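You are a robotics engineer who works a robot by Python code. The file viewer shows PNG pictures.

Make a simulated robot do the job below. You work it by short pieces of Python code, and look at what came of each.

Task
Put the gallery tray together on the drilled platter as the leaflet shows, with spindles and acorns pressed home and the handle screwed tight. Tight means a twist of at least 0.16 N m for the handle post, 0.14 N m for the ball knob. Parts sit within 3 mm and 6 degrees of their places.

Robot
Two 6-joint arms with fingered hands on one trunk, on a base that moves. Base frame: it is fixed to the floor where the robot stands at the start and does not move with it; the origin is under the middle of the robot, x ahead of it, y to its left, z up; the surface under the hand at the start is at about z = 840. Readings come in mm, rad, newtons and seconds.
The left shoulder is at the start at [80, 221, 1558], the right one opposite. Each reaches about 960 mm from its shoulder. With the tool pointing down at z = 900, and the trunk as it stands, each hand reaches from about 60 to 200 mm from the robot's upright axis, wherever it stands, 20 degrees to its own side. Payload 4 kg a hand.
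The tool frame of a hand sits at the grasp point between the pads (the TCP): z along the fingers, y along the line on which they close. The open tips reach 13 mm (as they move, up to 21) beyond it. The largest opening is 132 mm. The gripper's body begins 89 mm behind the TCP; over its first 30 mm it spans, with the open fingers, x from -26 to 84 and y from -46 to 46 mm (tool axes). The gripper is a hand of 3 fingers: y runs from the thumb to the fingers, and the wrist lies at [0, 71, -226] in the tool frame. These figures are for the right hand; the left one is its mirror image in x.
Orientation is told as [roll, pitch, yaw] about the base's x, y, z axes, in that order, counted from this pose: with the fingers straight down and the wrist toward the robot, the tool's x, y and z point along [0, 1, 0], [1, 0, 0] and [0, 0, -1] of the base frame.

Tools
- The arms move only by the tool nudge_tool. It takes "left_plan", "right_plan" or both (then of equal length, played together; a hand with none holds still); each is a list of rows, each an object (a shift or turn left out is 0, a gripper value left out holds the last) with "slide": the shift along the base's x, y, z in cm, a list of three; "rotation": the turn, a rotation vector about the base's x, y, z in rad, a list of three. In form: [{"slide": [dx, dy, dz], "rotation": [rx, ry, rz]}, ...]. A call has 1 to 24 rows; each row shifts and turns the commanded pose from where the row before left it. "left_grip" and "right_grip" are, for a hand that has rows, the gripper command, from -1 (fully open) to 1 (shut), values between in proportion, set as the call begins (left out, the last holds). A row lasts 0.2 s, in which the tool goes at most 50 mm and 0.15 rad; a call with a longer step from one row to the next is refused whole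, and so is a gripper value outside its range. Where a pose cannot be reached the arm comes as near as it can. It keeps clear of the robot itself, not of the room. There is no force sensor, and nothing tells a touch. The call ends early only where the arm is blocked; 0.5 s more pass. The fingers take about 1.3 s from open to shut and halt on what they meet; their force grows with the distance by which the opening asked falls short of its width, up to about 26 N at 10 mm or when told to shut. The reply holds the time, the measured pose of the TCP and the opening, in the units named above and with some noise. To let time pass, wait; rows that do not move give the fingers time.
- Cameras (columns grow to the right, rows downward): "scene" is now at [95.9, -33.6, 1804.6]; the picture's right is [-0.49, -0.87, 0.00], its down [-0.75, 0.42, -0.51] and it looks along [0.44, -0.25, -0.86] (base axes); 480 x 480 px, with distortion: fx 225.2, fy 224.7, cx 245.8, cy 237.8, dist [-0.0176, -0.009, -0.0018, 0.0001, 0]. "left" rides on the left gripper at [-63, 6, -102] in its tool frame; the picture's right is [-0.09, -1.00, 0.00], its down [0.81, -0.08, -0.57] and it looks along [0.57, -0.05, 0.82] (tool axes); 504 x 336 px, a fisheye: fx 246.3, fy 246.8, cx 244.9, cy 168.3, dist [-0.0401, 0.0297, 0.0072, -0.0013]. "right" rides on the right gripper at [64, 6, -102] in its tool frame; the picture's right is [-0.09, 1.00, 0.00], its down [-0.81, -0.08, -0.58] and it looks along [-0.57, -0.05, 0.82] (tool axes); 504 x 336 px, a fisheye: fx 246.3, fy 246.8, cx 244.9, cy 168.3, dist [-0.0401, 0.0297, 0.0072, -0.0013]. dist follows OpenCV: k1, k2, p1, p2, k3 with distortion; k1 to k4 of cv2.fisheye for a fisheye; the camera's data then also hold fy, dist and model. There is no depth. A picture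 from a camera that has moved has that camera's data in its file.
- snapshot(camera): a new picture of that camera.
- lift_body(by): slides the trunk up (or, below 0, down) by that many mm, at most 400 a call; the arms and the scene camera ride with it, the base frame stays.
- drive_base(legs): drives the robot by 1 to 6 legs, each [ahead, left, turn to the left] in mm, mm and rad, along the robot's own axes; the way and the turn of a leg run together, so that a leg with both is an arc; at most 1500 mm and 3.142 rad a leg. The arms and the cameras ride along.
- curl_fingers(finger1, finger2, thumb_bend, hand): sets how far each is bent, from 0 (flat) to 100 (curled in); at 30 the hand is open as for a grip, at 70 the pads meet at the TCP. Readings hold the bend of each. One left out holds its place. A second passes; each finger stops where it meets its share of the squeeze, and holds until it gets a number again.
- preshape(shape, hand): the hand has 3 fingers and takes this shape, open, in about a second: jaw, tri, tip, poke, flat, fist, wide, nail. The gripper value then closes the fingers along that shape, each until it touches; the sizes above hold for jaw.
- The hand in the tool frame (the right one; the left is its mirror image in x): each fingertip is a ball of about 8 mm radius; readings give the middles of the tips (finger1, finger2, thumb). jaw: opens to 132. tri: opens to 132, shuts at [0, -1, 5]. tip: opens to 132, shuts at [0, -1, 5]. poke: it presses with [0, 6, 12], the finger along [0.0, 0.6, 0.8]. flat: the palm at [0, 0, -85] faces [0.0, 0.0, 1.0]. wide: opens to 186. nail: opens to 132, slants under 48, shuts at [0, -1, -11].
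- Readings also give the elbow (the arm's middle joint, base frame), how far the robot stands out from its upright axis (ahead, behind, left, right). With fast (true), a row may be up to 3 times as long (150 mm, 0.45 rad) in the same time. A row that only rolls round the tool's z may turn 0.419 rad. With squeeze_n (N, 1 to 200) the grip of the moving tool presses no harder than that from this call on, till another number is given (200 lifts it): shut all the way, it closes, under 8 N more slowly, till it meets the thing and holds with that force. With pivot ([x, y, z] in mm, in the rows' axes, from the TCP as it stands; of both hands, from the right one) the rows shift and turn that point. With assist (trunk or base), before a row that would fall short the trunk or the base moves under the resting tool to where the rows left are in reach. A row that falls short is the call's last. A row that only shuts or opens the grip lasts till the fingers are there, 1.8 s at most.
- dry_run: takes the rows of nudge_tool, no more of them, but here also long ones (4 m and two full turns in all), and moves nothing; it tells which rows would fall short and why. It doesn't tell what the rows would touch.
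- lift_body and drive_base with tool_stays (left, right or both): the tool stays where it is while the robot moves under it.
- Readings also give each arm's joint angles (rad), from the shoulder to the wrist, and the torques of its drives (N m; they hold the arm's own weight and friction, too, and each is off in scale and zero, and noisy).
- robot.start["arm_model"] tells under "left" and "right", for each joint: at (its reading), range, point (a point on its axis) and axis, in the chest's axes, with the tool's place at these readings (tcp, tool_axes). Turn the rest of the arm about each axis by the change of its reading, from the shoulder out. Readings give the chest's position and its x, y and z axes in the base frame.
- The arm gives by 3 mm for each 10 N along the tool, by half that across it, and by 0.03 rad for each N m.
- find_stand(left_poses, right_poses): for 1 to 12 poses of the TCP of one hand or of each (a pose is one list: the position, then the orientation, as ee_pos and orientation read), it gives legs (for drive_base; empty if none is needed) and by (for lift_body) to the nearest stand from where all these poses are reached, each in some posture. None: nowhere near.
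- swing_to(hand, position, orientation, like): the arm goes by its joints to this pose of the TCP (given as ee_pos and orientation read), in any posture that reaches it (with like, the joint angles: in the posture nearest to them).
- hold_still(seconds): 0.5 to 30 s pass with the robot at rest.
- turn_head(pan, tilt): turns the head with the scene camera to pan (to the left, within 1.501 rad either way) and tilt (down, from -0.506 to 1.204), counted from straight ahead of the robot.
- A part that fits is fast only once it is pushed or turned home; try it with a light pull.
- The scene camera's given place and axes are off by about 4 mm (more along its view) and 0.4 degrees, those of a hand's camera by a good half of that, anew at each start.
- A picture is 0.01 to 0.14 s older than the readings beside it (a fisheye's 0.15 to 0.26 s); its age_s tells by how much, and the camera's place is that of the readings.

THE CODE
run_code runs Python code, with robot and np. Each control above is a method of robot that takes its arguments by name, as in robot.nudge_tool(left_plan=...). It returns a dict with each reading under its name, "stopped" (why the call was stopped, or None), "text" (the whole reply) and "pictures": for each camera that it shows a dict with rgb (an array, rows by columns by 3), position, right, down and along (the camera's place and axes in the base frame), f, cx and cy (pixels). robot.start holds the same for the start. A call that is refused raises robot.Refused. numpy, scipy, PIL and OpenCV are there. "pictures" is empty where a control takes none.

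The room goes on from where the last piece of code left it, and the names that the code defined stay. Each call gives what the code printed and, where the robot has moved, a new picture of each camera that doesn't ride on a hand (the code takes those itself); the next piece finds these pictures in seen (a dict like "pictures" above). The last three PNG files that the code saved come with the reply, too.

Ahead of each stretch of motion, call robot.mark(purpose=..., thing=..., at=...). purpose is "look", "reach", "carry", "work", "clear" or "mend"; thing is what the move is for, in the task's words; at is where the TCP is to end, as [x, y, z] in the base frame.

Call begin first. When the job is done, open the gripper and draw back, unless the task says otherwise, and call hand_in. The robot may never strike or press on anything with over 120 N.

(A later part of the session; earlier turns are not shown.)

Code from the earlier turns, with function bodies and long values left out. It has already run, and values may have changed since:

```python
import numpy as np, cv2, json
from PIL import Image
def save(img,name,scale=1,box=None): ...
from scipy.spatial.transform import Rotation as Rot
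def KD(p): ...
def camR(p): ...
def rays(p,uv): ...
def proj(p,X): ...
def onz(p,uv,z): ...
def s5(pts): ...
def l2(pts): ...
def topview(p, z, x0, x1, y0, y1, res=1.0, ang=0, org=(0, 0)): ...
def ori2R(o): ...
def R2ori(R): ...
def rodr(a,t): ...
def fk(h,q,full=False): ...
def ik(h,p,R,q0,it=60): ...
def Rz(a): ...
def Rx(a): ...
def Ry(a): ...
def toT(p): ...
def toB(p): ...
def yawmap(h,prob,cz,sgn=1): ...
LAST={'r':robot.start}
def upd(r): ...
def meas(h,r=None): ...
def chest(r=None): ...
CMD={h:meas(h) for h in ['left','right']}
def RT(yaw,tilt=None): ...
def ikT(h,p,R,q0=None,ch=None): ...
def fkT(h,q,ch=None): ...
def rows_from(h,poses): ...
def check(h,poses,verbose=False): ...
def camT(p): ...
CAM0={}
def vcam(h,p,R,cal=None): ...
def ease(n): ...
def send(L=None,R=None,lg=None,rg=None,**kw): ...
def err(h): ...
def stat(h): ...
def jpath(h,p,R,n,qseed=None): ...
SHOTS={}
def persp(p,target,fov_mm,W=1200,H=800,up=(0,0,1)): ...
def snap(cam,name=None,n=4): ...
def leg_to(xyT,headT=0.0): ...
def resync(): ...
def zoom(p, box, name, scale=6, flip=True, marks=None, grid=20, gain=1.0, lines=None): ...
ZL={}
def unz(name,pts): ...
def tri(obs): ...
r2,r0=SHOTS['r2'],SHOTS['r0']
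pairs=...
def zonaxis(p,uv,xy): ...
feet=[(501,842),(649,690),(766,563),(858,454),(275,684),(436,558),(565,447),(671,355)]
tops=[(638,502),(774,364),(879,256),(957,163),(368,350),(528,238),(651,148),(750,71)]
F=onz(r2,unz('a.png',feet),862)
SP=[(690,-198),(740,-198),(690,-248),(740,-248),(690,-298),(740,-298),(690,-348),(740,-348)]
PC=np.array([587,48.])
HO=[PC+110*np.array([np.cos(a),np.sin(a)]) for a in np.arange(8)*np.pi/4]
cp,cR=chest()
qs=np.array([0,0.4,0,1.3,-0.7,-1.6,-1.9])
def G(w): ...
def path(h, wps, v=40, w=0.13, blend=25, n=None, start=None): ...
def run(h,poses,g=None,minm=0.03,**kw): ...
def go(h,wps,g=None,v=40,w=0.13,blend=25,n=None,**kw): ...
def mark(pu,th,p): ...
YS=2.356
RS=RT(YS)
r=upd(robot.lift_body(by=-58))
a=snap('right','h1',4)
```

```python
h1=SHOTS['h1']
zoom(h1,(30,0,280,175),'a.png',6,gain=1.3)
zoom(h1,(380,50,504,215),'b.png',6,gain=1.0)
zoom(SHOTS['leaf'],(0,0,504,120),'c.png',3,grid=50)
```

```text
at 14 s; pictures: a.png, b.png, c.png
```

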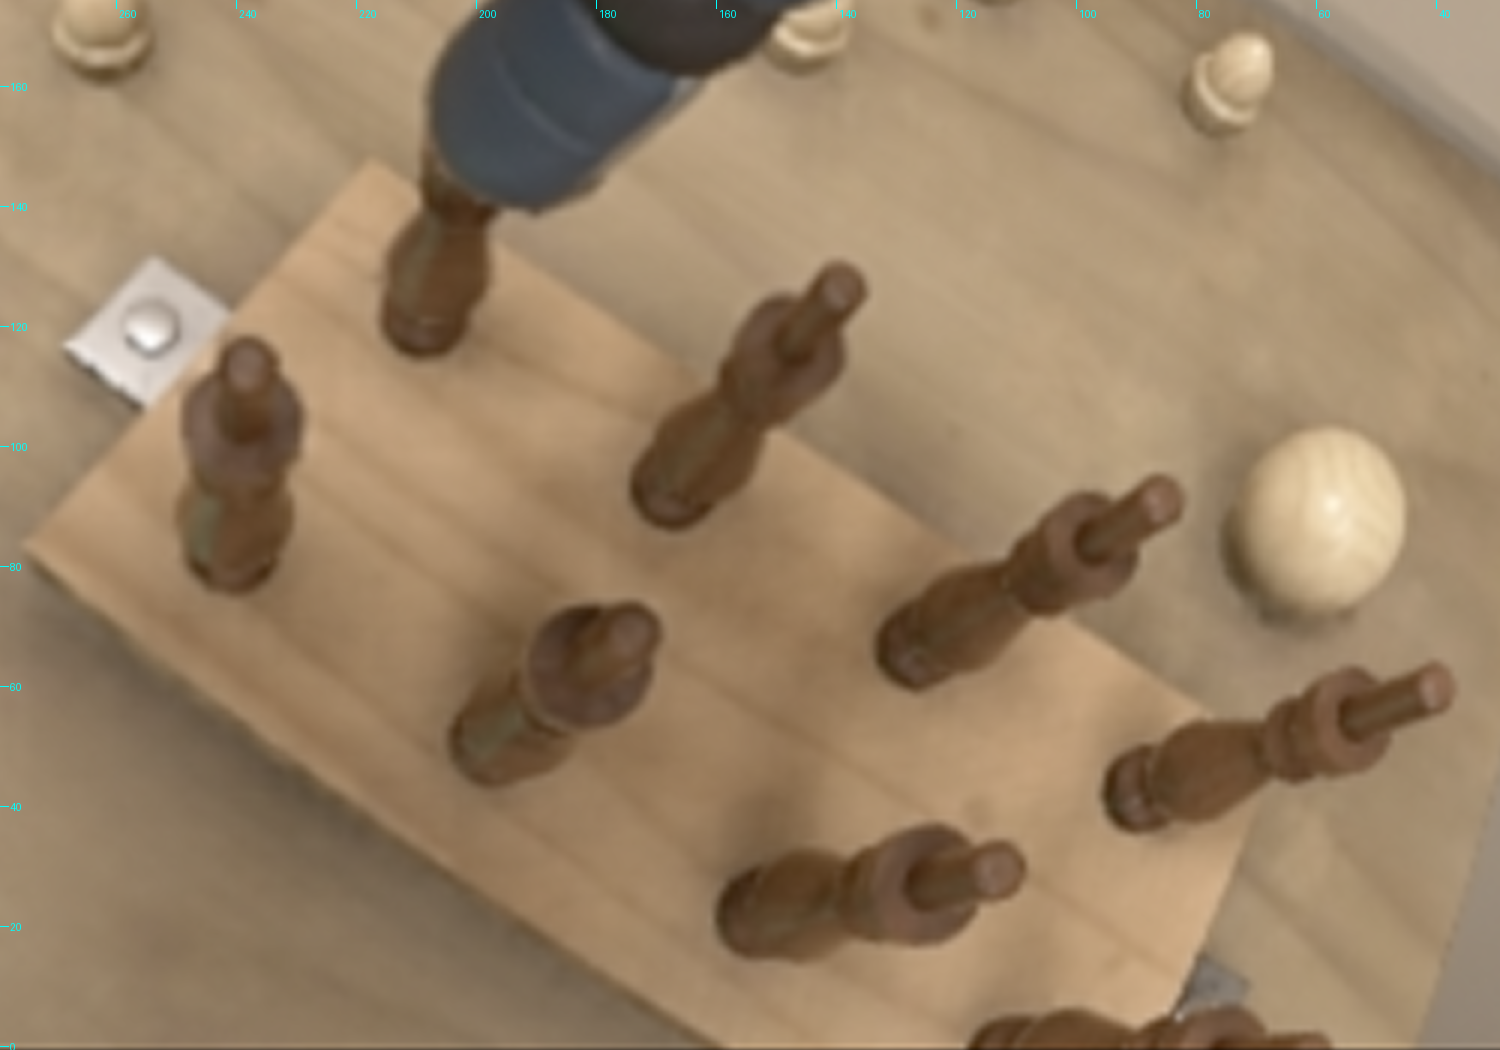

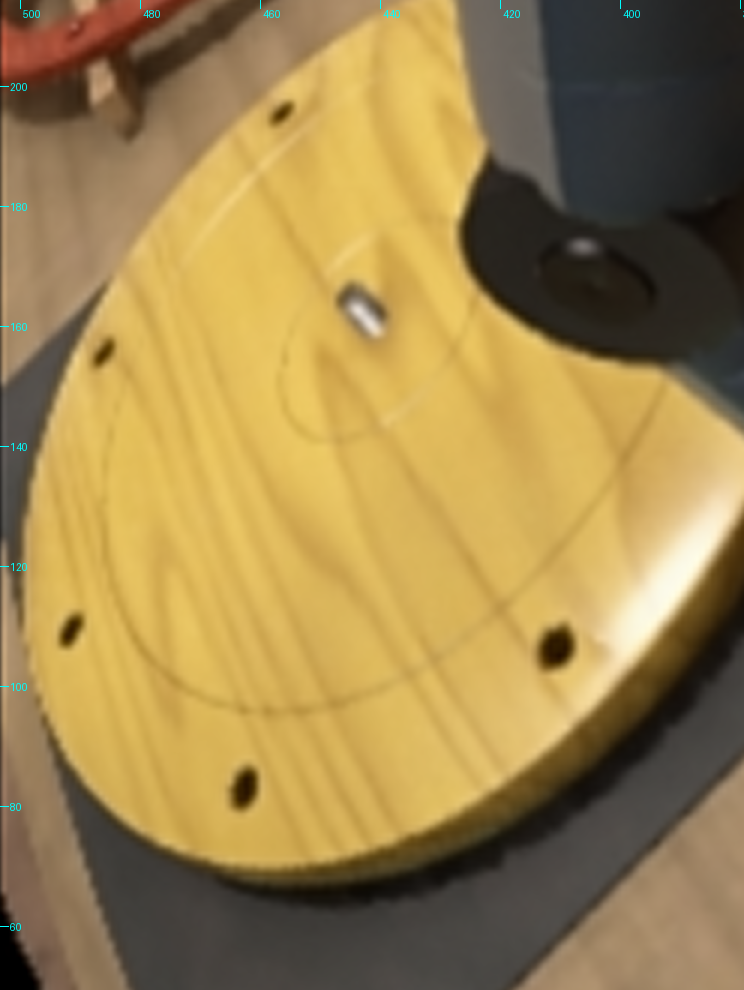

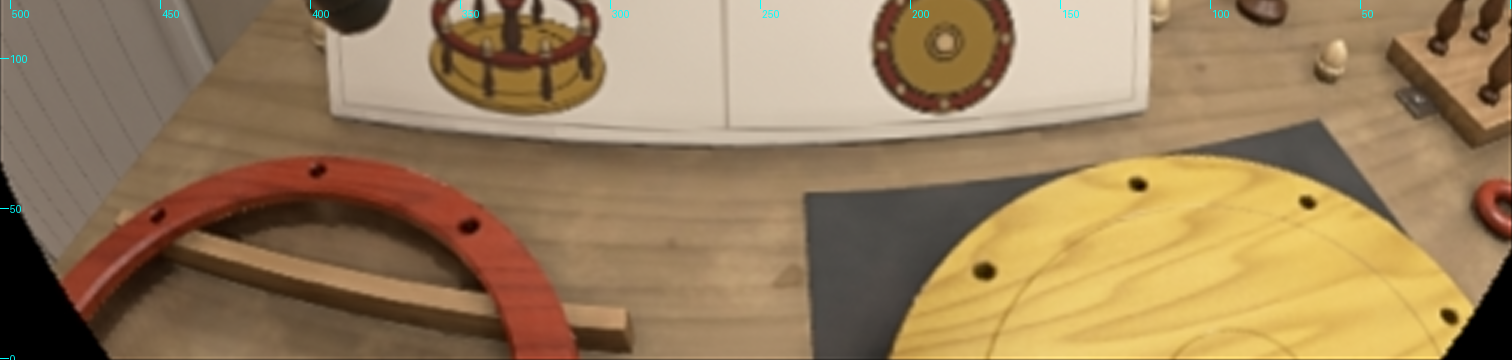

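```python
from scipy.optimize import least_squares
from scipy import ndimage as ndi
def blob(p,uv,rad=7,ch=(0,1)):
    im=p.get('rgbf',p['rgb']).astype(float)[...,list(ch)].mean(2); uv=np.array(uv,float).ravel()
    for it in range(3):
        x0,y0=int(round(uv[0])),int(round(uv[1])); r=int(rad)
        if x0-r<0 or y0-r<0 or x0+r>=im.shape[1] or y0+r>=im.shape[0]: return None
        w=im[y0-r:y0+r+1,x0-r:x0+r+1]; yy,xx=np.mgrid[-r:r+1,-r:r+1]; d=np.hypot(xx,yy)
        bg=np.median(w[(d>r-1.5)&(d<=r)]); lo=np.percentile(w[d<=r*0.7],3)
        if bg-lo<30: return None
        a=np.clip(((bg-w)/(bg-lo)-0.25)/0.5,0,1)*(d<=r)
        lab,n=ndi.label(a>0); 
        if n==0: return None
        best=max(range(1,n+1),key=lambda i:(a*(lab==i)*np.exp(-d**2/(r*r/2))).sum()); a=a*(lab==best)
        uv=np.array([x0+(a*xx).sum()/a.sum(),y0+(a*yy).sum()/a.sum()])
    return uv,a.sum()
OBS=[] # (shot, feature, uv, sigma)
def add(s,f,uv,sg=0.5): OBS.append((s,f,np.array(uv,float).ravel(),sg))
for k,uv in zip([3,2,1,0,7,6,4],l2([[224,121],[424,118],[560,268],[533,412],[421,476],[289,461],[141,249]])):
    b=blob(SHOTS['r0'],uv,10 if k in(2,1,3) else 7); add('r0','H%d'%k,b[0],0.3)
for k,uv in zip([1,0,7,6],unz('c.png',[(985,271),(1138,184),(1308,202),(1450,317)])):
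    b=blob(SHOTS['leaf'],uv,7); add('leaf','H%d'%k,b[0],0.3)
for k,uv in zip([6,5,4,3,2],unz('b.png',[(556,647),(245,788),(72,630),(104,352),(282,112)])):
    b=blob(h1,uv,6 if k>4 else 5); add('h1','H%d'%k,b[0],0.3)
for k,uv in {0:(247,363),2:(632,632),4:(998,869),3:(843,287),5:(1161,501),7:(1434,686)}.items(): add('h1','S%d'%k,unz('a.png',uv))
add('h1','screw',unz('a.png',(151,326))); add('h1','rackN',unz('a.png',(25,545)),1); add('h1','rackF',unz('a.png',(374,158)),1); add('h1','ball',unz('a.png',(1323,521)),0.7)
add('h1','brN',unz('a.png',(62,345)),0.7); add('h1','brF',unz('a.png',(156,257)),0.7)
ZL['old']=(55,15,1040,1160,8,True)
for k,uv in zip([0,2,4,6,1,3,5,7],tops): add('r2','S%d'%k,unz('old',uv))
add('r2','screw',unz('old',(228,930))); add('r2','rackN',unz('old',(503,1001)),1); add('r2','rackF',unz('old',(95,706)),1); add('r2','ball',unz('old',(481,206)),0.7)
add('r2','brN',unz('old',(235,1010)),0.7); add('r2','brF',unz('old',(131,929)),0.7)
ZL['old2']=(145,250,1280,688,8,False)
add('r0','rackN',unz('old2',(305,280)),1); add('r0','rackF',unz('old2',(693,377)),1); add('r0','screw',unz('old2',(530,262)),1)
EPOCH={'r0':0,'leaf':0}
CAL={'right':np.zeros(6),'left':np.zeros(6)}
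def corr(p,cal=None,base=None):
    # true camera from the reported one
    cal=CAL[p['cam']] if cal is None else cal
    q=dict(p); M=camR(p); pos=p['position']+M@cal[:3]; M=M@Rot.from_rotvec(cal[3:]).as_matrix()
    if base is not None:
        B=Rz(base[2]); pos=B@(pos-[600,0,0])+[600+base[0],base[1],0]; M=B@M
    q.update(position=pos,right=M[:,0],down=M[:,1],along=M[:,2]); return q
SHOTS['r0']['cam']='right'
def holes(pl): 
    a=pl[4]+np.arange(8)*np.pi/4; return np.c_[pl[0]+pl[3]*np.cos(a),pl[1]+pl[3]*np.sin(a),np.full(8,pl[2])]
def bundle(OBS,ps=0.3,pr=0.0007,verbose=True):
    shots=sorted(set(o[0] for o in OBS)); fs=sorted(set(o[1] for o in OBS if o[1][0]!='H'))
    X0=[]
    for f in fs:
        ob=[(corr(SHOTS[o[0]]),o[2]) for o in OBS if o[1]==f]
        X0.append(tri(ob)[0] if len(ob)>1 else onz(ob[0][0],ob[0][1],931)[0])
    X0=np.array(X0).reshape(-1,3)
    def unpack(x): return x[:6],x[6:9],x[9:14],x[14:14+3*len(fs)].reshape(-1,3),x[14+3*len(fs):].reshape(-1,6)
    def res(x,det=False):
        cal,base,pl,X,ds=unpack(x); Hs=holes(pl); r=[]
        cams={s:corr(SHOTS[s],cal+ds[i],base if EPOCH.get(s,1)==0 else None) for i,s in enumerate(shots)}
        for s,f,uv,sg in OBS:
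            Y=Hs[int(f[1])] if f[0]=='H' else X[fs.index(f)]
            r.append((proj(cams[s],Y)[0]-uv)/(1 if det else sg))
        if det: return np.array(r)
        return np.r_[np.ravel(r),cal[:3]/2.0,cal[3:]/0.004,base/[4,4,0.006],(ds/([ps]*3+[pr]*3)).ravel(),(X-X0).ravel()/30]
    x0=np.r_[CAL['right'],0,0,0,587,48,857,110,0,X0.ravel(),np.zeros(6*len(shots))]
    so=least_squares(res,x0,x_scale='jac'); cal,base,pl,X,ds=unpack(so.x)
    sd=np.sqrt(np.diag(np.linalg.inv(so.jac.T@so.jac))); rr=res(so.x,True)
    if verbose:
        print('cal',cal[:3],cal[3:]*1000,'sd',sd[:3],sd[3:6]*1000); print('base',base[:2],base[2]*1000,'platter',pl[:4],pl[4]*1000,'sd',sd[9:13],sd[13]*1000,'cost',2*so.cost,len(OBS)*2)
        for i,s in enumerate(shots): print(s,'rms',np.sqrt(np.mean([r@r for r,o in zip(rr,OBS) if o[0]==s])).round(2),ds[i,:3],ds[i,3:]*1000)
    return dict(cal=cal,base=base,pl=pl,X=dict(zip(fs,X)),ds=dict(zip(shots,ds)),rr=rr)
B=bundle(OBS)
for k,v in B['X'].items(): print(k,v)
print([(o[0],o[1],r.round(1)) for o,r in zip(OBS,B['rr']) if np.linalg.norm(r)>0.7])
```

```text
cal [-2.22 -0.24  1.4 ] [-7.65 -0.28 -2.34] sd [0.57 0.91 0.84] [1.76 2.07 2.16]
base [-5.39 -0.55] 9.610837497869708 platter [580.22  47.53 861.6  108.57] 14.152700073855591 sd [1.06 1.61 1.5  0.64] 3.2864922231551716 cost 30.481241904657587 90
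h1 rms 0.2 [0.01 0.   0.02] [-0.27 -0.19  0.27]
leaf rms 0.13 [-0.07  0.06 -0.03] [-0.05 -0.1  -0.13]
r0 rms 0.49 [ 0.01 -0.1   0.03] [ 0.08  0.16 -0.02]
r2 rms 0.35 [0.   0.03 0.01] [ 0.01  0.12 -0.19]
S0 [ 692.15 -206.99  929.11]
S1 [ 739.38 -200.48  933.4 ]
S2 [ 692.83 -257.28  929.12]
S3 [ 742.6  -256.66  929.17]
S4 [ 693.31 -307.07  929.36]
S5 [ 742.95 -306.24  929.39]
S6 [ 690.93 -347.67  933.86]
S7 [ 742.89 -354.67  930.9 ]
ball [ 805.86 -370.1   863.35]
brF [ 728.3  -160.45  841.  ]
brN [ 704.5  -159.78  842.61]
rackF [ 761.49 -181.98  855.02]
rackN [ 671.56 -182.81  855.66]
screw [ 716.2  -169.71  844.38]
[('r2', 'S4', array([0.6, 0.5])), ('r0', 'rackN', array([ 0.8, -0.2])), ('r0', 'screw', array([0.4, 0.7]))]
at 14 s; pictures: none, as the robot has not moved
```

```python
print('nominal',onz(h1,[o[2] for o in OBS if o[0]=='h1' and o[1][0]=='S'],930))
for nm in ['leaf','r2','h1']:
    s=SHOTS[nm]; print(nm,s['tR'].T@(s['position']-s['tp']), Rot.from_matrix(s['tR'].T@camR(s)@CAM0['right'][1].T).as_rotvec()*1000)
def sphere_outline(c,X,r,n=40):
    d=X-c['position']; L=np.linalg.norm(d); d/=L; a=np.cross(d,[0.3,0.2,1]); a/=np.linalg.norm(a); b=np.cross(d,a)
    t=np.linspace(0,2*np.pi,n)[:,None]; return proj(c,X-d*r*r/L+r*np.sqrt(1-r*r/L/L)*(a*np.cos(t)+b*np.sin(t)))
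tips=np.array(LAST['r']['right_fingertips'])
ims=[]
for cal in [np.zeros(6),B['cal']]:
    c=corr(h1,cal); L=[sphere_outline(c,h1['tp']+h1['tR']@t,8) for t in tips]
    ims.append(np.array(zoom(h1,(160,100,350,195),None,7,lines=L,gain=1.3)))
Image.fromarray(np.vstack(ims)).save('a.png')
```

```text
nominal [[ 689.2  -206.34  930.  ]
 [ 689.96 -256.62  930.  ]
 [ 690.69 -306.64  930.  ]
 [ 739.45 -256.04  930.  ]
 [ 740.07 -305.73  930.  ]
 [ 741.21 -355.58  930.  ]]
leaf [  63.93    5.46 -100.78] [ 1.97 -1.7   2.66]
r2 [  64.18    6.44 -102.61] [ 1.26 -0.45 -0.38]
h1 [  64.81    5.93 -102.07] [ 1.51 -1.89  1.78]
at 14 s; pictures: a.png
```

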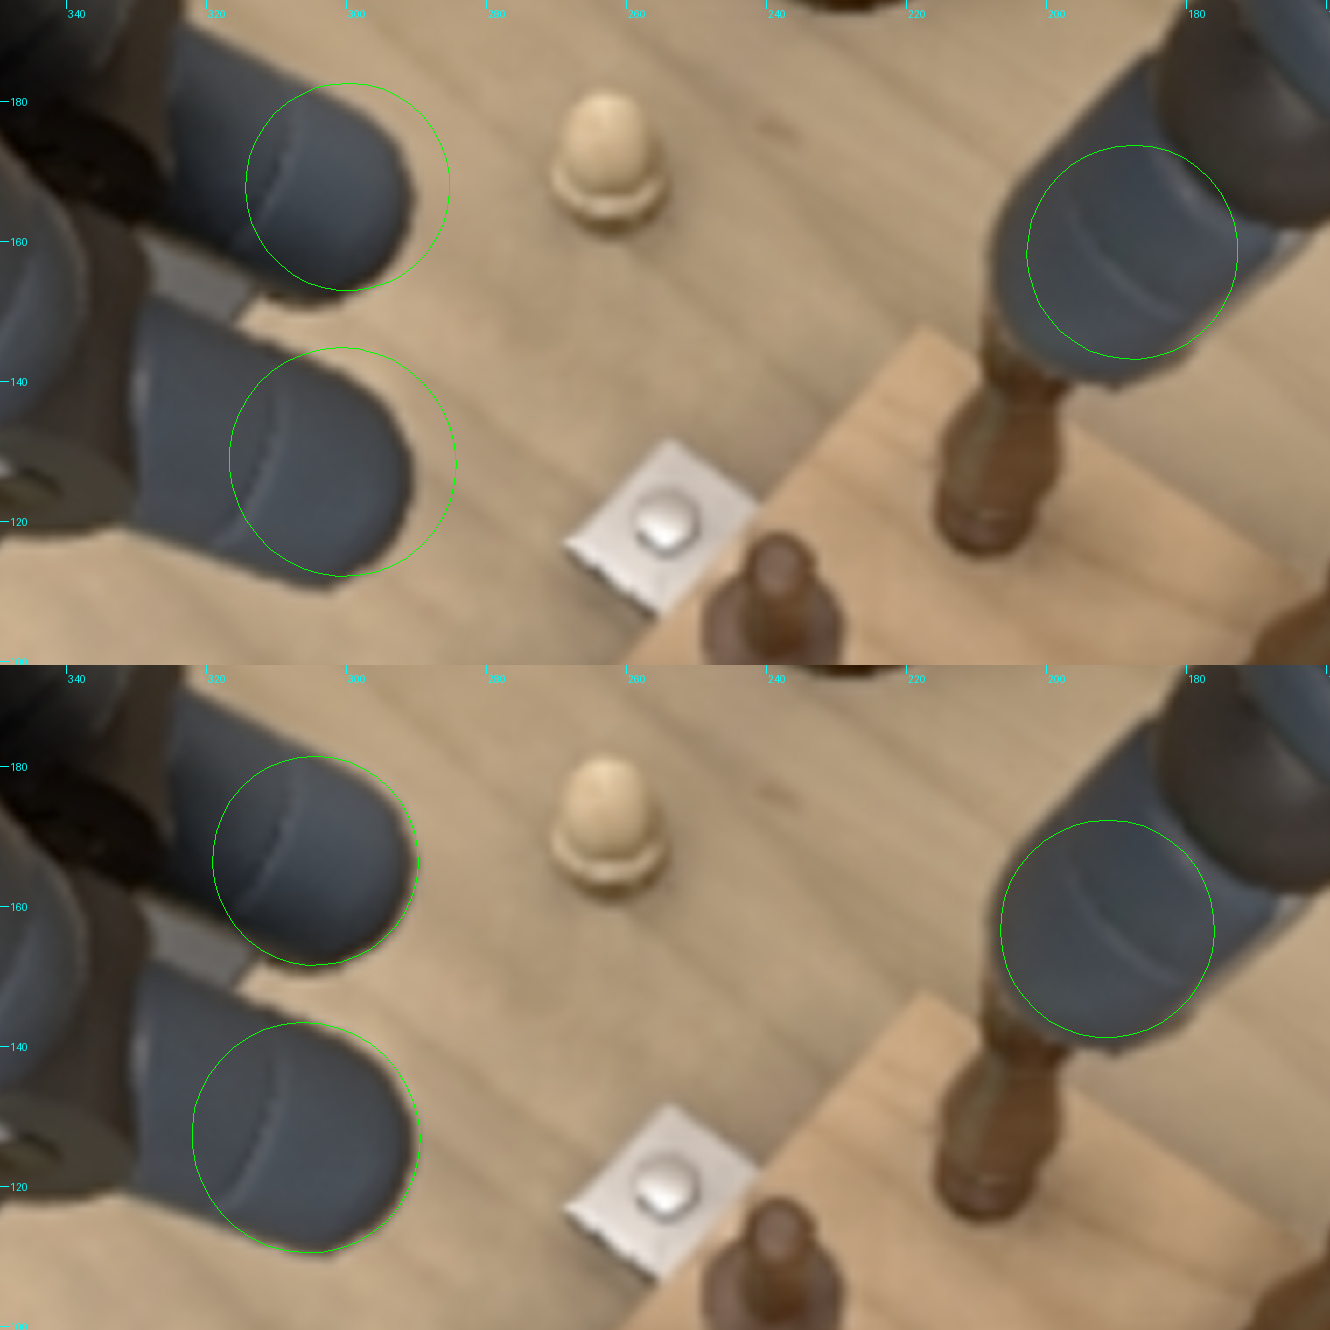

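```python
CAL['right']=B['cal']
MNT={'right':[], 'left':[]}
def addmnt(s): MNT[s['cam']].append((s['tR'].T@(s['position']-s['tp']),s['tR'].T@camR(s)))
MNT['right'].append(CAM0['right']); MNT['left'].append(CAM0['left'])
for nm in ['leaf','r2','h1','l2']: addmnt(SHOTS[nm])
def mount(h): return np.mean([m[0] for m in MNT[h]],0), Rot.from_matrix(np.array([m[1] for m in MNT[h]])).mean().as_matrix()
def toolof(s):
    t,Rc=mount(s['cam']); R=camR(s)@Rc.T; return s['position']-R@t,R
def look(h,name=None,n=3):
    s=snap(h,name,n); addmnt(s); p,R=toolof(s); s['tool']=(p,R)
    OFF[h]=(p-CMD[h][0],Rot.from_matrix(R@CMD[h][1].T).as_rotvec())
    return s
OFF={}
def aim(h,p,R):
    return np.array(p,float)-OFF[h][0], Rot.from_rotvec(-OFF[h][1]).as_matrix()@R
s=look('right'); print(s['position']-h1['position'],OFF)
mark('reach','spindle',[692.2,-207,883])
go('right',[aim('right',[692.2,-207,955],RS),aim('right',[692.2,-207,925],RS)],v=25,blend=8); stat('right')
s=look('right','h2'); print(s['tool'][0],OFF)
zoom(s,(0,0,504,336),'a.png',3,grid=50,gain=1.2,marks=proj(corr(s),np.r_[[B['X'][k] for k in B['X']],holes(B['pl'])]))
```

```text
[0. 0. 0.] {'right': (array([-0.51, -2.24,  0.19]), array([-0.01, -0.  ,  0.  ]))}
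right t 14.6 pos [ 692.18 -209.21  927.1 ] err [-0.52 -4.45  2.29] [-3. -3. -2.] w 40.8 q [ 0.14  0.26  0.    1.44 -0.44 -1.15 -2.41] chest 1501.5
[ 693.39 -208.55  927.64] {'right': (array([ 0.68, -3.79,  2.83]), array([-0., -0., -0.]))}
at 15 s; pictures: scene, a.png
```

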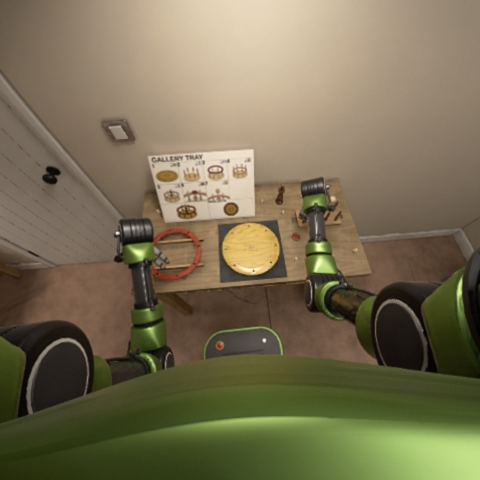

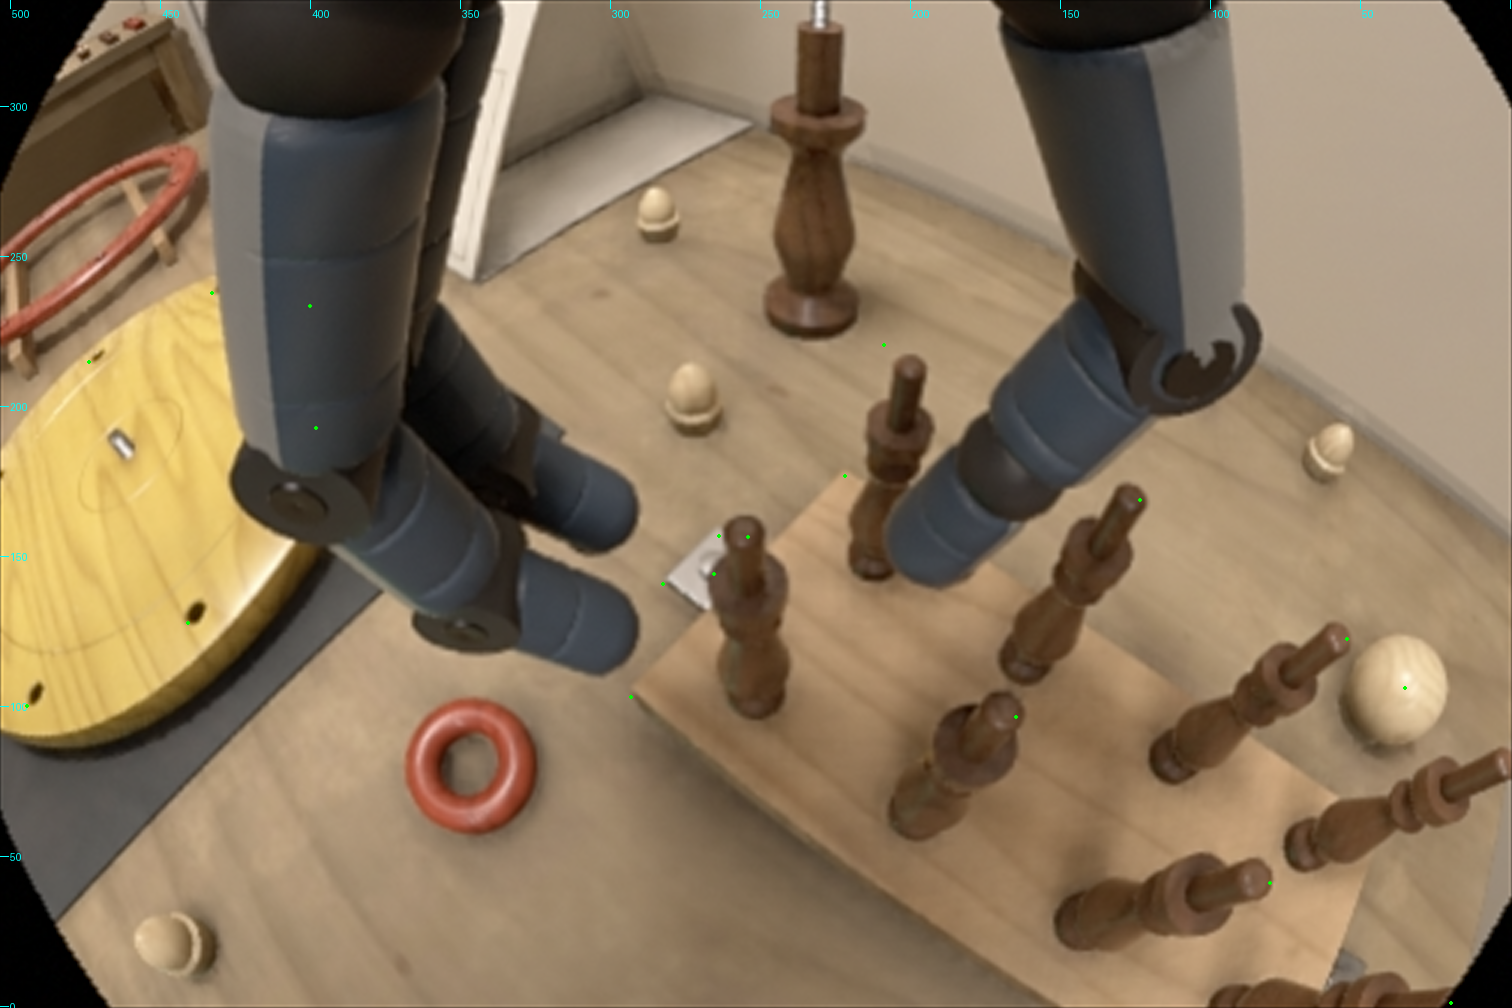

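```python
old=SHOTS['h2']
s=snap('right',None,2); print(s['position']-old['position'],s['age_s'],old['age_s'])
upd(robot.hold_still(seconds=0.5)); stat('right')
s2=look('right','h2b'); print(s2['position']-old['position'],s2['tool'][0],OFF)
def shift(a,b,box):
    x0,y0,x1,y1=box; A_=a['rgbf'][y0:y1,x0:x1].mean(2).astype(np.float32); B_=b['rgbf'][y0:y1,x0:x1].mean(2).astype(np.float32)
    W=np.eye(2,3,dtype=np.float32)
    try: cc,W=cv2.findTransformECC(A_,B_,W,cv2.MOTION_TRANSLATION,(3,100,1e-6),None,3)
    except Exception as e: return None
    return W[:,2]
for box in [(290,40,390,110),(90,10,200,110),(200,220,300,330)]: print(shift(old,s,box),shift(old,s2,box))
zoom(s2,(0,0,504,336),'a.png',3,grid=50,gain=1.2,marks=proj(corr(s2),np.r_[[B['X'][k] for k in B['X']],holes(B['pl'])]))
```

```text
[ 0. -0.  0.] 0.201 0.201
right t 15.1 pos [ 692.02 -209.32  926.8 ] err [-0.69 -4.55  1.99] [-3. -3. -2.] w 40.8 q [ 0.14  0.26  0.    1.44 -0.44 -1.15 -2.41] chest 1501.5
[-0.17 -0.11 -0.3 ] [ 693.07 -208.78  927.26] {'right': (array([ 0.36, -4.02,  2.45]), array([-0., -0., -0.]))}
[-0.  0.] [2.17 1.23]
[-0.01  0.  ] [-0.92  0.73]
[-0. -0.] [0.34 1.76]
at 15 s; pictures: scene, a.png
```

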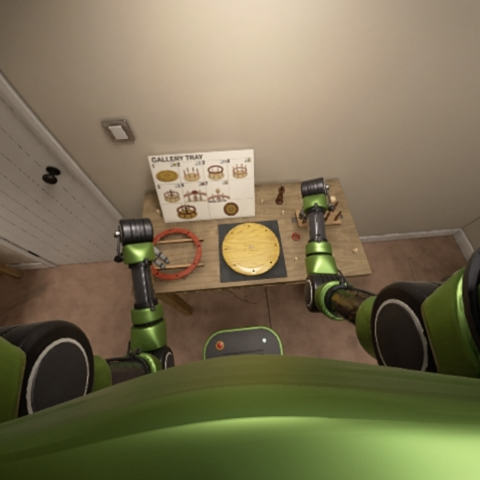

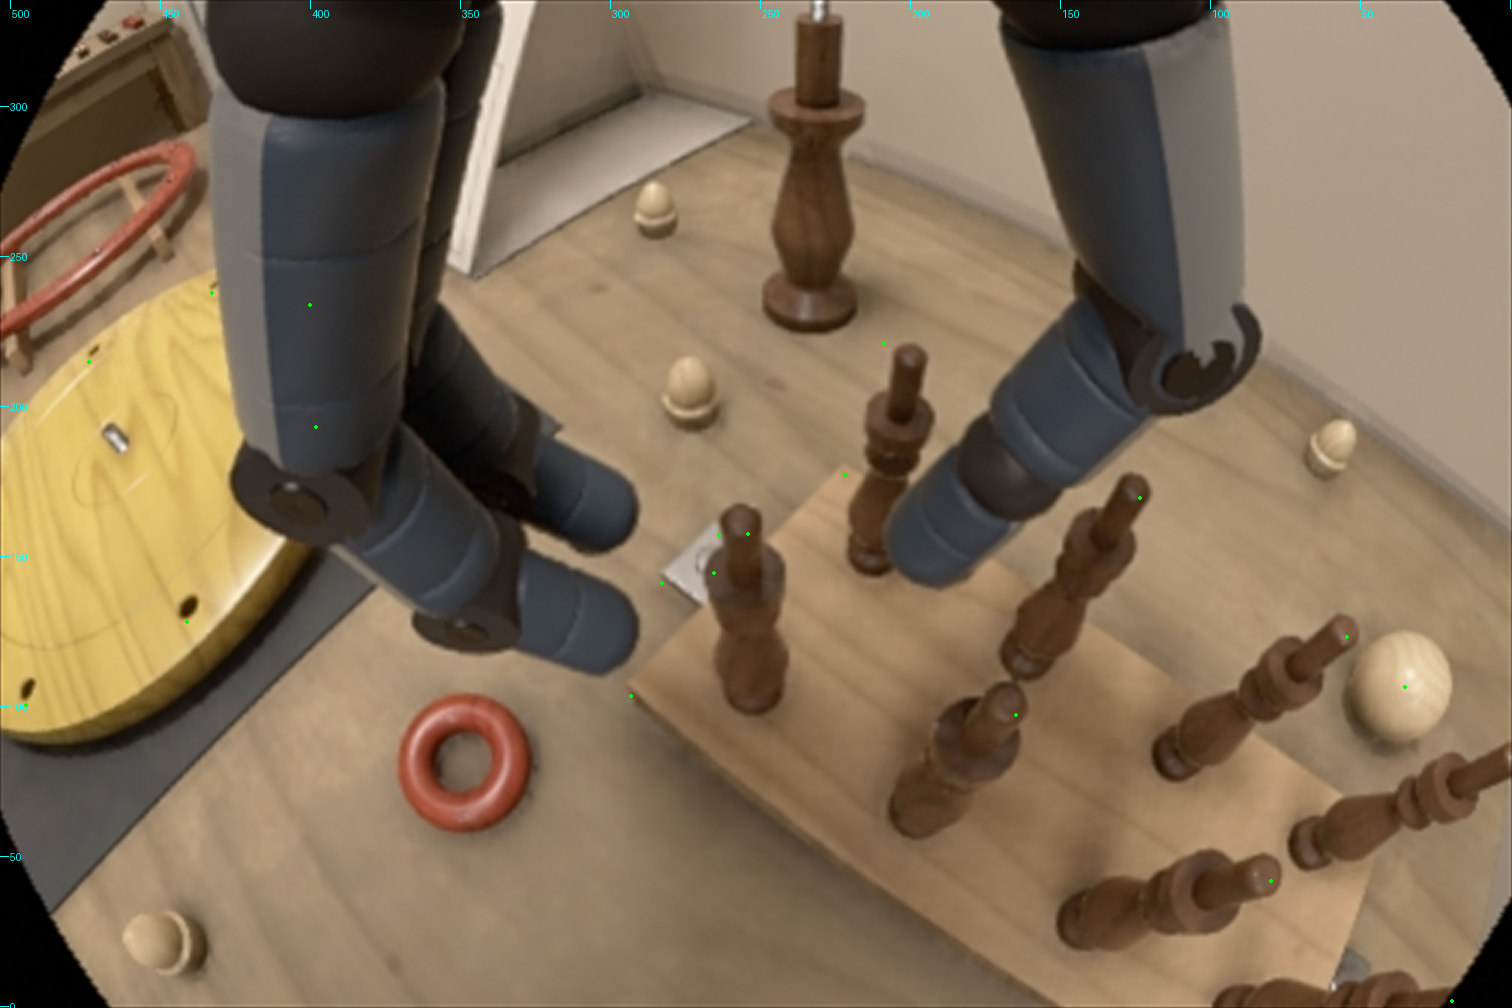

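```python
h2=SHOTS['h2b']
zoom(h2,(0,20,310,230),'a.png',5,gain=1.3)
zoom(h2,(190,180,320,336),'b.png',6,gain=1.2)
zoom(SHOTS['r2'],(160,20,320,170),'c.png',6,gain=1.2)
```

```text
at 15 s; pictures: a.png, b.png, c.png
```

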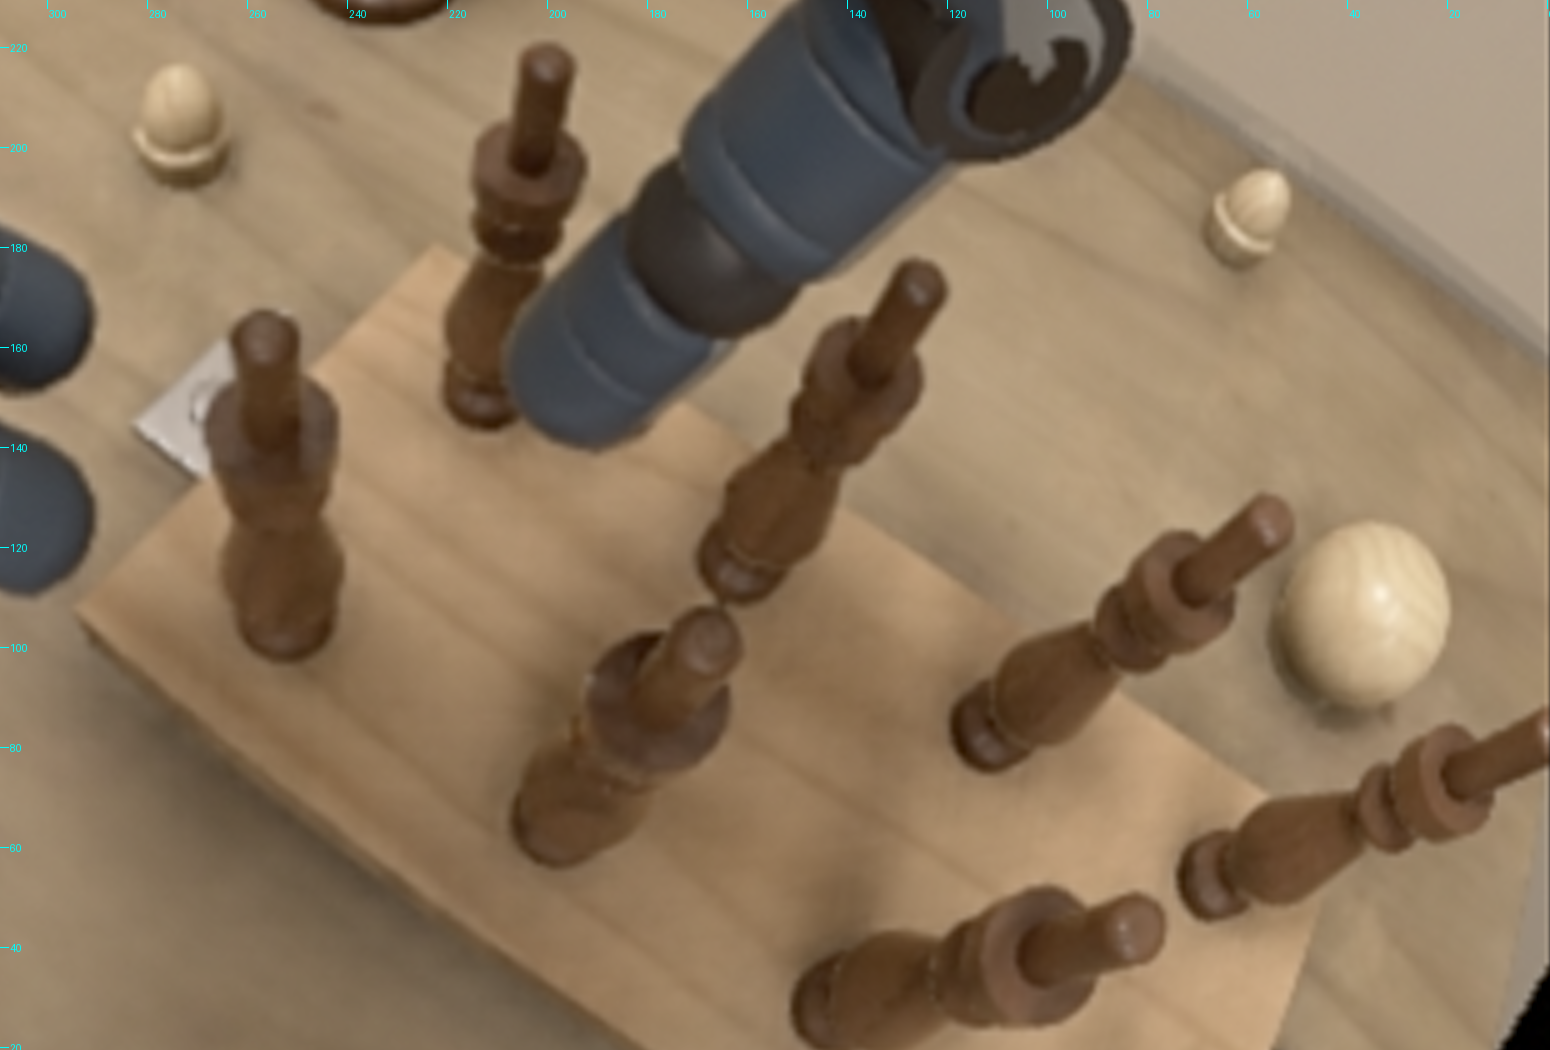

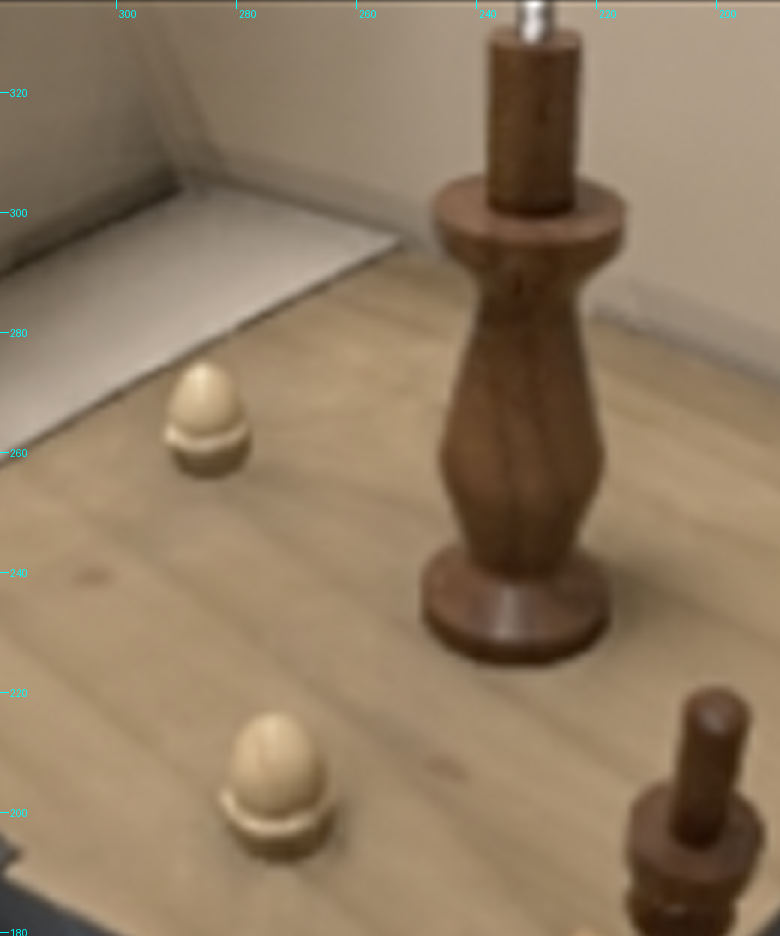

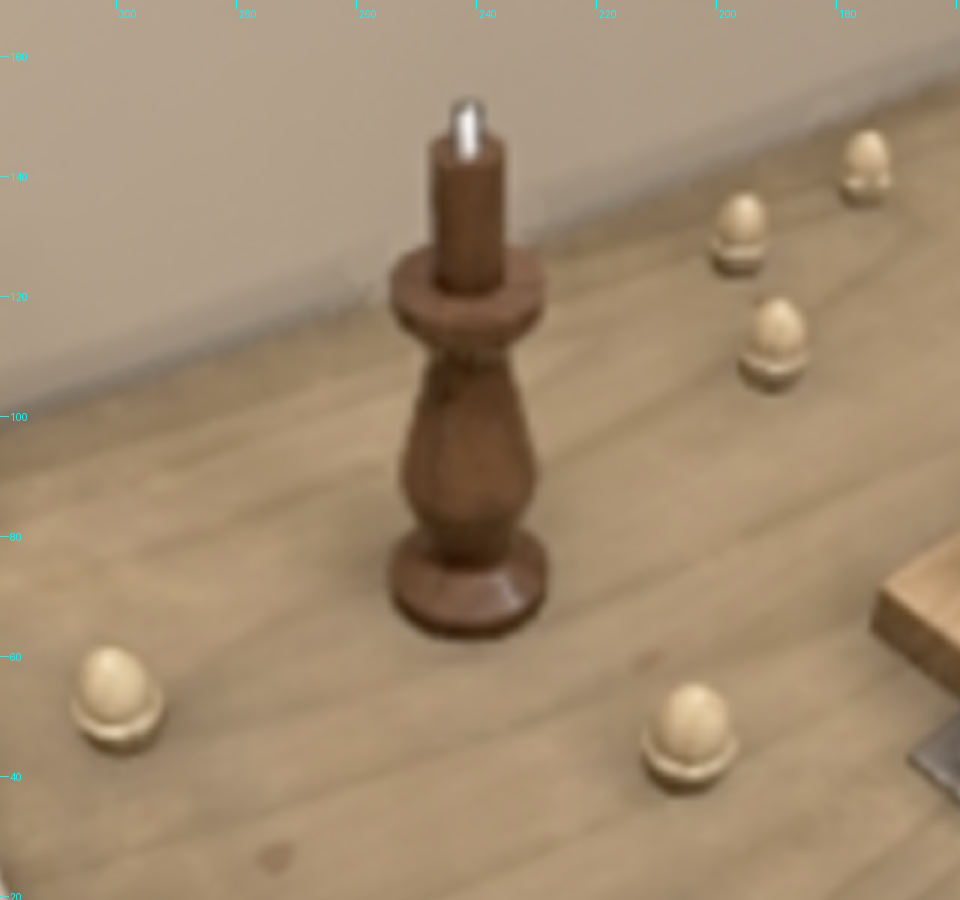

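```python
for k,uv in {0:(264,338),2:(707,642),4:(1136,926),1:(547,67),3:(919,283),5:(1269,518)}.items(): add('h2b','S%d'%k,unz('a.png',uv))
add('h2b','rackN',unz('a.png',(73,606)),1); add('h2b','rackF',unz('a.png',(438,243)),1); add('h2b','ball',unz('a.png',(1366,613)),0.7); add('h2b','brN',unz('a.png',(133,425)),0.7)
add('h2b','k1',unz('b.png',(447,766)),0.7); add('h2b','k2',unz('b.png',(92,576)),0.7); add('r2','k1',unz('c.png',(648,660)),0.7); add('r2','k2',unz('c.png',(275,858)),0.7)
for k,uv,rd in [(6,(188,606),6),(5,(27,689),5),(2,(95,351),4)]:
    b=blob(h2,(np.array([1511,1007])-uv+0.5)/3-0.5,rd); print(k,b)
    if b: add('h2b','H%d'%k,b[0],0.3 if k>4 else 0.6)
LOOSE={'h1':20}
def bundle(OBS,ps=0.3,pr=0.0007,verbose=True,extra=None):
    shots=sorted(set(o[0] for o in OBS)); fs=sorted(set(o[1] for o in OBS if o[1][0]!='H'))
    X0=[]
    for f in fs:
        ob=[(corr(SHOTS[o[0]]),o[2]) for o in OBS if o[1]==f]
        X0.append(tri(ob)[0] if len(ob)>1 else onz(ob[0][0],ob[0][1],931)[0])
    X0=np.array(X0).reshape(-1,3); SG=np.array([[ps]*3+[pr]*3])*np.array([LOOSE.get(s,1) for s in shots])[:,None]
    def unpack(x): return x[:6],x[6:9],x[9:14],x[14:14+3*len(fs)].reshape(-1,3),x[14+3*len(fs):].reshape(-1,6)
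    by={s:[o for o in OBS if o[0]==s] for s in shots}; order=[o for s in shots for o in by[s]]
    UV={s:np.array([o[2] for o in by[s]]) for s in shots}; SS={s:np.array([o[3] for o in by[s]])[:,None] for s in shots}
    IX={s:[int(o[1][1]) if o[1][0]=='H' else 8+fs.index(o[1]) for o in by[s]] for s in shots}
    def res(x,det=False):
        cal,base,pl,X,ds=unpack(x); Y=np.r_[holes(pl),X]; r=[]
        for i,s in enumerate(shots):
            c=corr(SHOTS[s],cal+ds[i],base if EPOCH.get(s,1)==0 else None)
            r.append((proj(c,Y[IX[s]])-UV[s])/(1 if det else SS[s]))
        r=np.vstack(r)
        if det: return r
        return np.r_[np.ravel(r),cal[:3]/2.0,cal[3:]/0.004,base/[4,4,0.006],(ds/SG).ravel(),(X-X0).ravel()/30]
    x0=np.r_[CAL['right'],0,0,0,587,48,857,110,0,X0.ravel(),np.zeros(6*len(shots))]
    so=least_squares(res,x0,x_scale='jac'); cal,base,pl,X,ds=unpack(so.x)
    sd=np.sqrt(np.diag(np.linalg.inv(so.jac.T@so.jac))); rr=res(so.x,True)
    if verbose:
        print('cal',cal[:3],cal[3:]*1000,'sd',sd[:3],sd[3:6]*1000); print('base',base[:2],base[2]*1000,'platter',pl[:4],pl[4]*1000,'sd',sd[9:13],sd[13]*1000,'cost',2*so.cost,len(OBS)*2)
        for i,s in enumerate(shots): print(s,'rms',np.sqrt(np.mean([r@r for r,o in zip(rr,order) if o[0]==s])).round(2),ds[i,:3],ds[i,3:]*1000)
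        print([(o[0],o[1],r.round(1)) for o,r in zip(order,rr) if np.linalg.norm(r)>0.8])
    return dict(cal=cal,base=base,pl=pl,X=dict(zip(fs,X)),ds=dict(zip(shots,ds)),rr=rr)
B=bundle(OBS)
for k,v in B['X'].items(): print(k,v)
```

```text
6 (array([440.66, 133.05]), np.float64(32.50857770651835))
5 (array([494.31, 105.8 ]), np.float64(21.10721137408641))
2 (array([472.09, 218.6 ]), np.float64(6.451921284768742))
cal [-1.5  -1.69  2.87] [-6.71 -1.97 -1.4 ] sd [0.59 0.92 0.83] [1.69 2.14 2.1 ]
base [-1.63 -0.9 ] 0.4092797819861004 platter [584.35  49.25 861.34 107.64] 2.91226135220006 sd [1.06 1.66 1.42 0.6 ] 3.3416134027700655 cost 29.598069440630518 124
h1 rms 0.22 [2.17 1.43 0.51] [-6.02 -7.67  8.04]
h2b rms 0.3 [ 0.01 -0.12  0.06] [ 0.2  -0.11 -0.25]
leaf rms 0.14 [-0.03  0.1   0.06] [-0.19  0.04 -0.1 ]
r0 rms 0.51 [-0.08 -0.01 -0.11] [-0.17 -0.02  0.09]
r2 rms 0.33 [ 0.06 -0.01  0.05] [-0.03  0.05  0.19]
[('r0', 'screw', array([0.3, 0.9])), ('r2', 'rackF', array([0.2, 0.9]))]
S0 [ 692.09 -204.76  928.2 ]
S1 [ 742.1  -204.87  927.7 ]
S2 [ 692.33 -254.86  927.97]
S3 [ 742.22 -254.69  927.98]
S4 [ 692.42 -304.65  928.1 ]
S5 [ 742.34 -304.46  928.  ]
S6 [ 692.19 -353.18  929.01]
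S7 [ 742.23 -353.78  928.53]
ball [ 805.6  -369.7   860.51]
brF [ 728.7  -158.78  841.03]
brN [ 705.27 -158.13  842.44]
k1 [ 786.41 -133.86  840.3 ]
k2 [784.46 -38.92 839.38]
rackF [ 761.99 -180.46  854.93]
rackN [ 672.22 -180.21  855.84]
screw [ 716.61 -167.86  844.34]
at 15 s; pictures: none, as the robot has not moved
```

```python
CAL['right']=B['cal']
def dens(prof,step=0.4):
    prof=np.array(prof,float); out=[]
    for a,b in zip(prof[:-1],prof[1:]):
        m=max(1,int(abs(b[0]-a[0])/step)); out+= [a+(b-a)*t for t in np.arange(m)/m]
    return np.array(out+[prof[-1]])
def sdf(c,uv,base,axis,prof):
    # approximate signed distance (mm) of the rays to the outline of a turned part
    axis=np.array(axis,float); axis/=np.linalg.norm(axis); d=rays(c,uv); o=c['position']-base
    pr=dens(prof); dz=d@axis; oz=o@axis; dxy=d-dz[:,None]*axis; oxy=o-oz*axis
    n=np.linalg.norm(dxy,axis=1); e1=dxy/n[:,None]; lat=np.linalg.norm(oxy-(e1@oxy)[:,None]*e1,axis=1)
    al=(e1@oxy)[:,None]+(pr[None,:,0]-oz)*(n/dz)[:,None]
    rr=np.hypot(al,lat[:,None]); k=np.abs(dz)[:,None]
    g=np.sqrt((lat[:,None]/rr)**2+(al/rr/k)**2)
    return ((rr-pr[None,:,1])/g).min(1)
def outline(c,base,axis,prof,box,sc=4):
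    x0,y0,x1,y1=box; U,V=np.meshgrid(np.arange(x0,x1,1/sc),np.arange(y0,y1,1/sc))
    D=sdf(c,np.c_[U.ravel(),V.ravel()],np.array(base,float),axis,prof).reshape(U.shape)
    cs,_=cv2.findContours((D<0).astype(np.uint8),cv2.RETR_EXTERNAL,cv2.CHAIN_APPROX_NONE)
    return [k[:,0,:]/sc+[x0,y0] for k in cs]
def bbox(c,base,axis,prof,pad=4):
    pr=np.array(prof,float); X=np.array(base)+pr[:,:1]*np.array(axis); uv=proj(c,X); rp=(pr[:,1]/np.linalg.norm(X-c['position'],axis=1)*c['f']*1.25)[:,None]
    lo=(uv-rp).min(0)-pad; hi=(uv+rp).max(0)+pad
    return (int(max(lo[0],0)),int(max(lo[1],0)),int(min(hi[0],504)),int(min(hi[1],336)))
UP=np.array([0,0,1.])
SPROF=[(0,7),(3,7),(6,4.5),(17,7.7),(21,7.7),(38,4),(43,6),(45,6),(48,4.5),(52,7.5),(56,7.5),(56,3.3),(71,3.3),(72,2.3)]
c=corr(h2); L=[]
for k in [0,1,3,5,7]:
    b=np.r_[B['X']['S%d'%k][:2],856]; L+=outline(c,b,UP,SPROF,bbox(c,b,UP,SPROF),3)
zoom(h2,(0,55,280,230),'a.png',5,gain=1.3,lines=L)
c=corr(r2); L=[]
for k in [0,1,3,5,7]:
    b=np.r_[B['X']['S%d'%k][:2],856]; L+=outline(c,b,UP,SPROF,bbox(c,b,UP,SPROF),4)
zoom(r2,(80,45,165,160),'b.png',9,gain=1.3,lines=L)
```

```text
at 15 s; pictures: a.png, b.png
```

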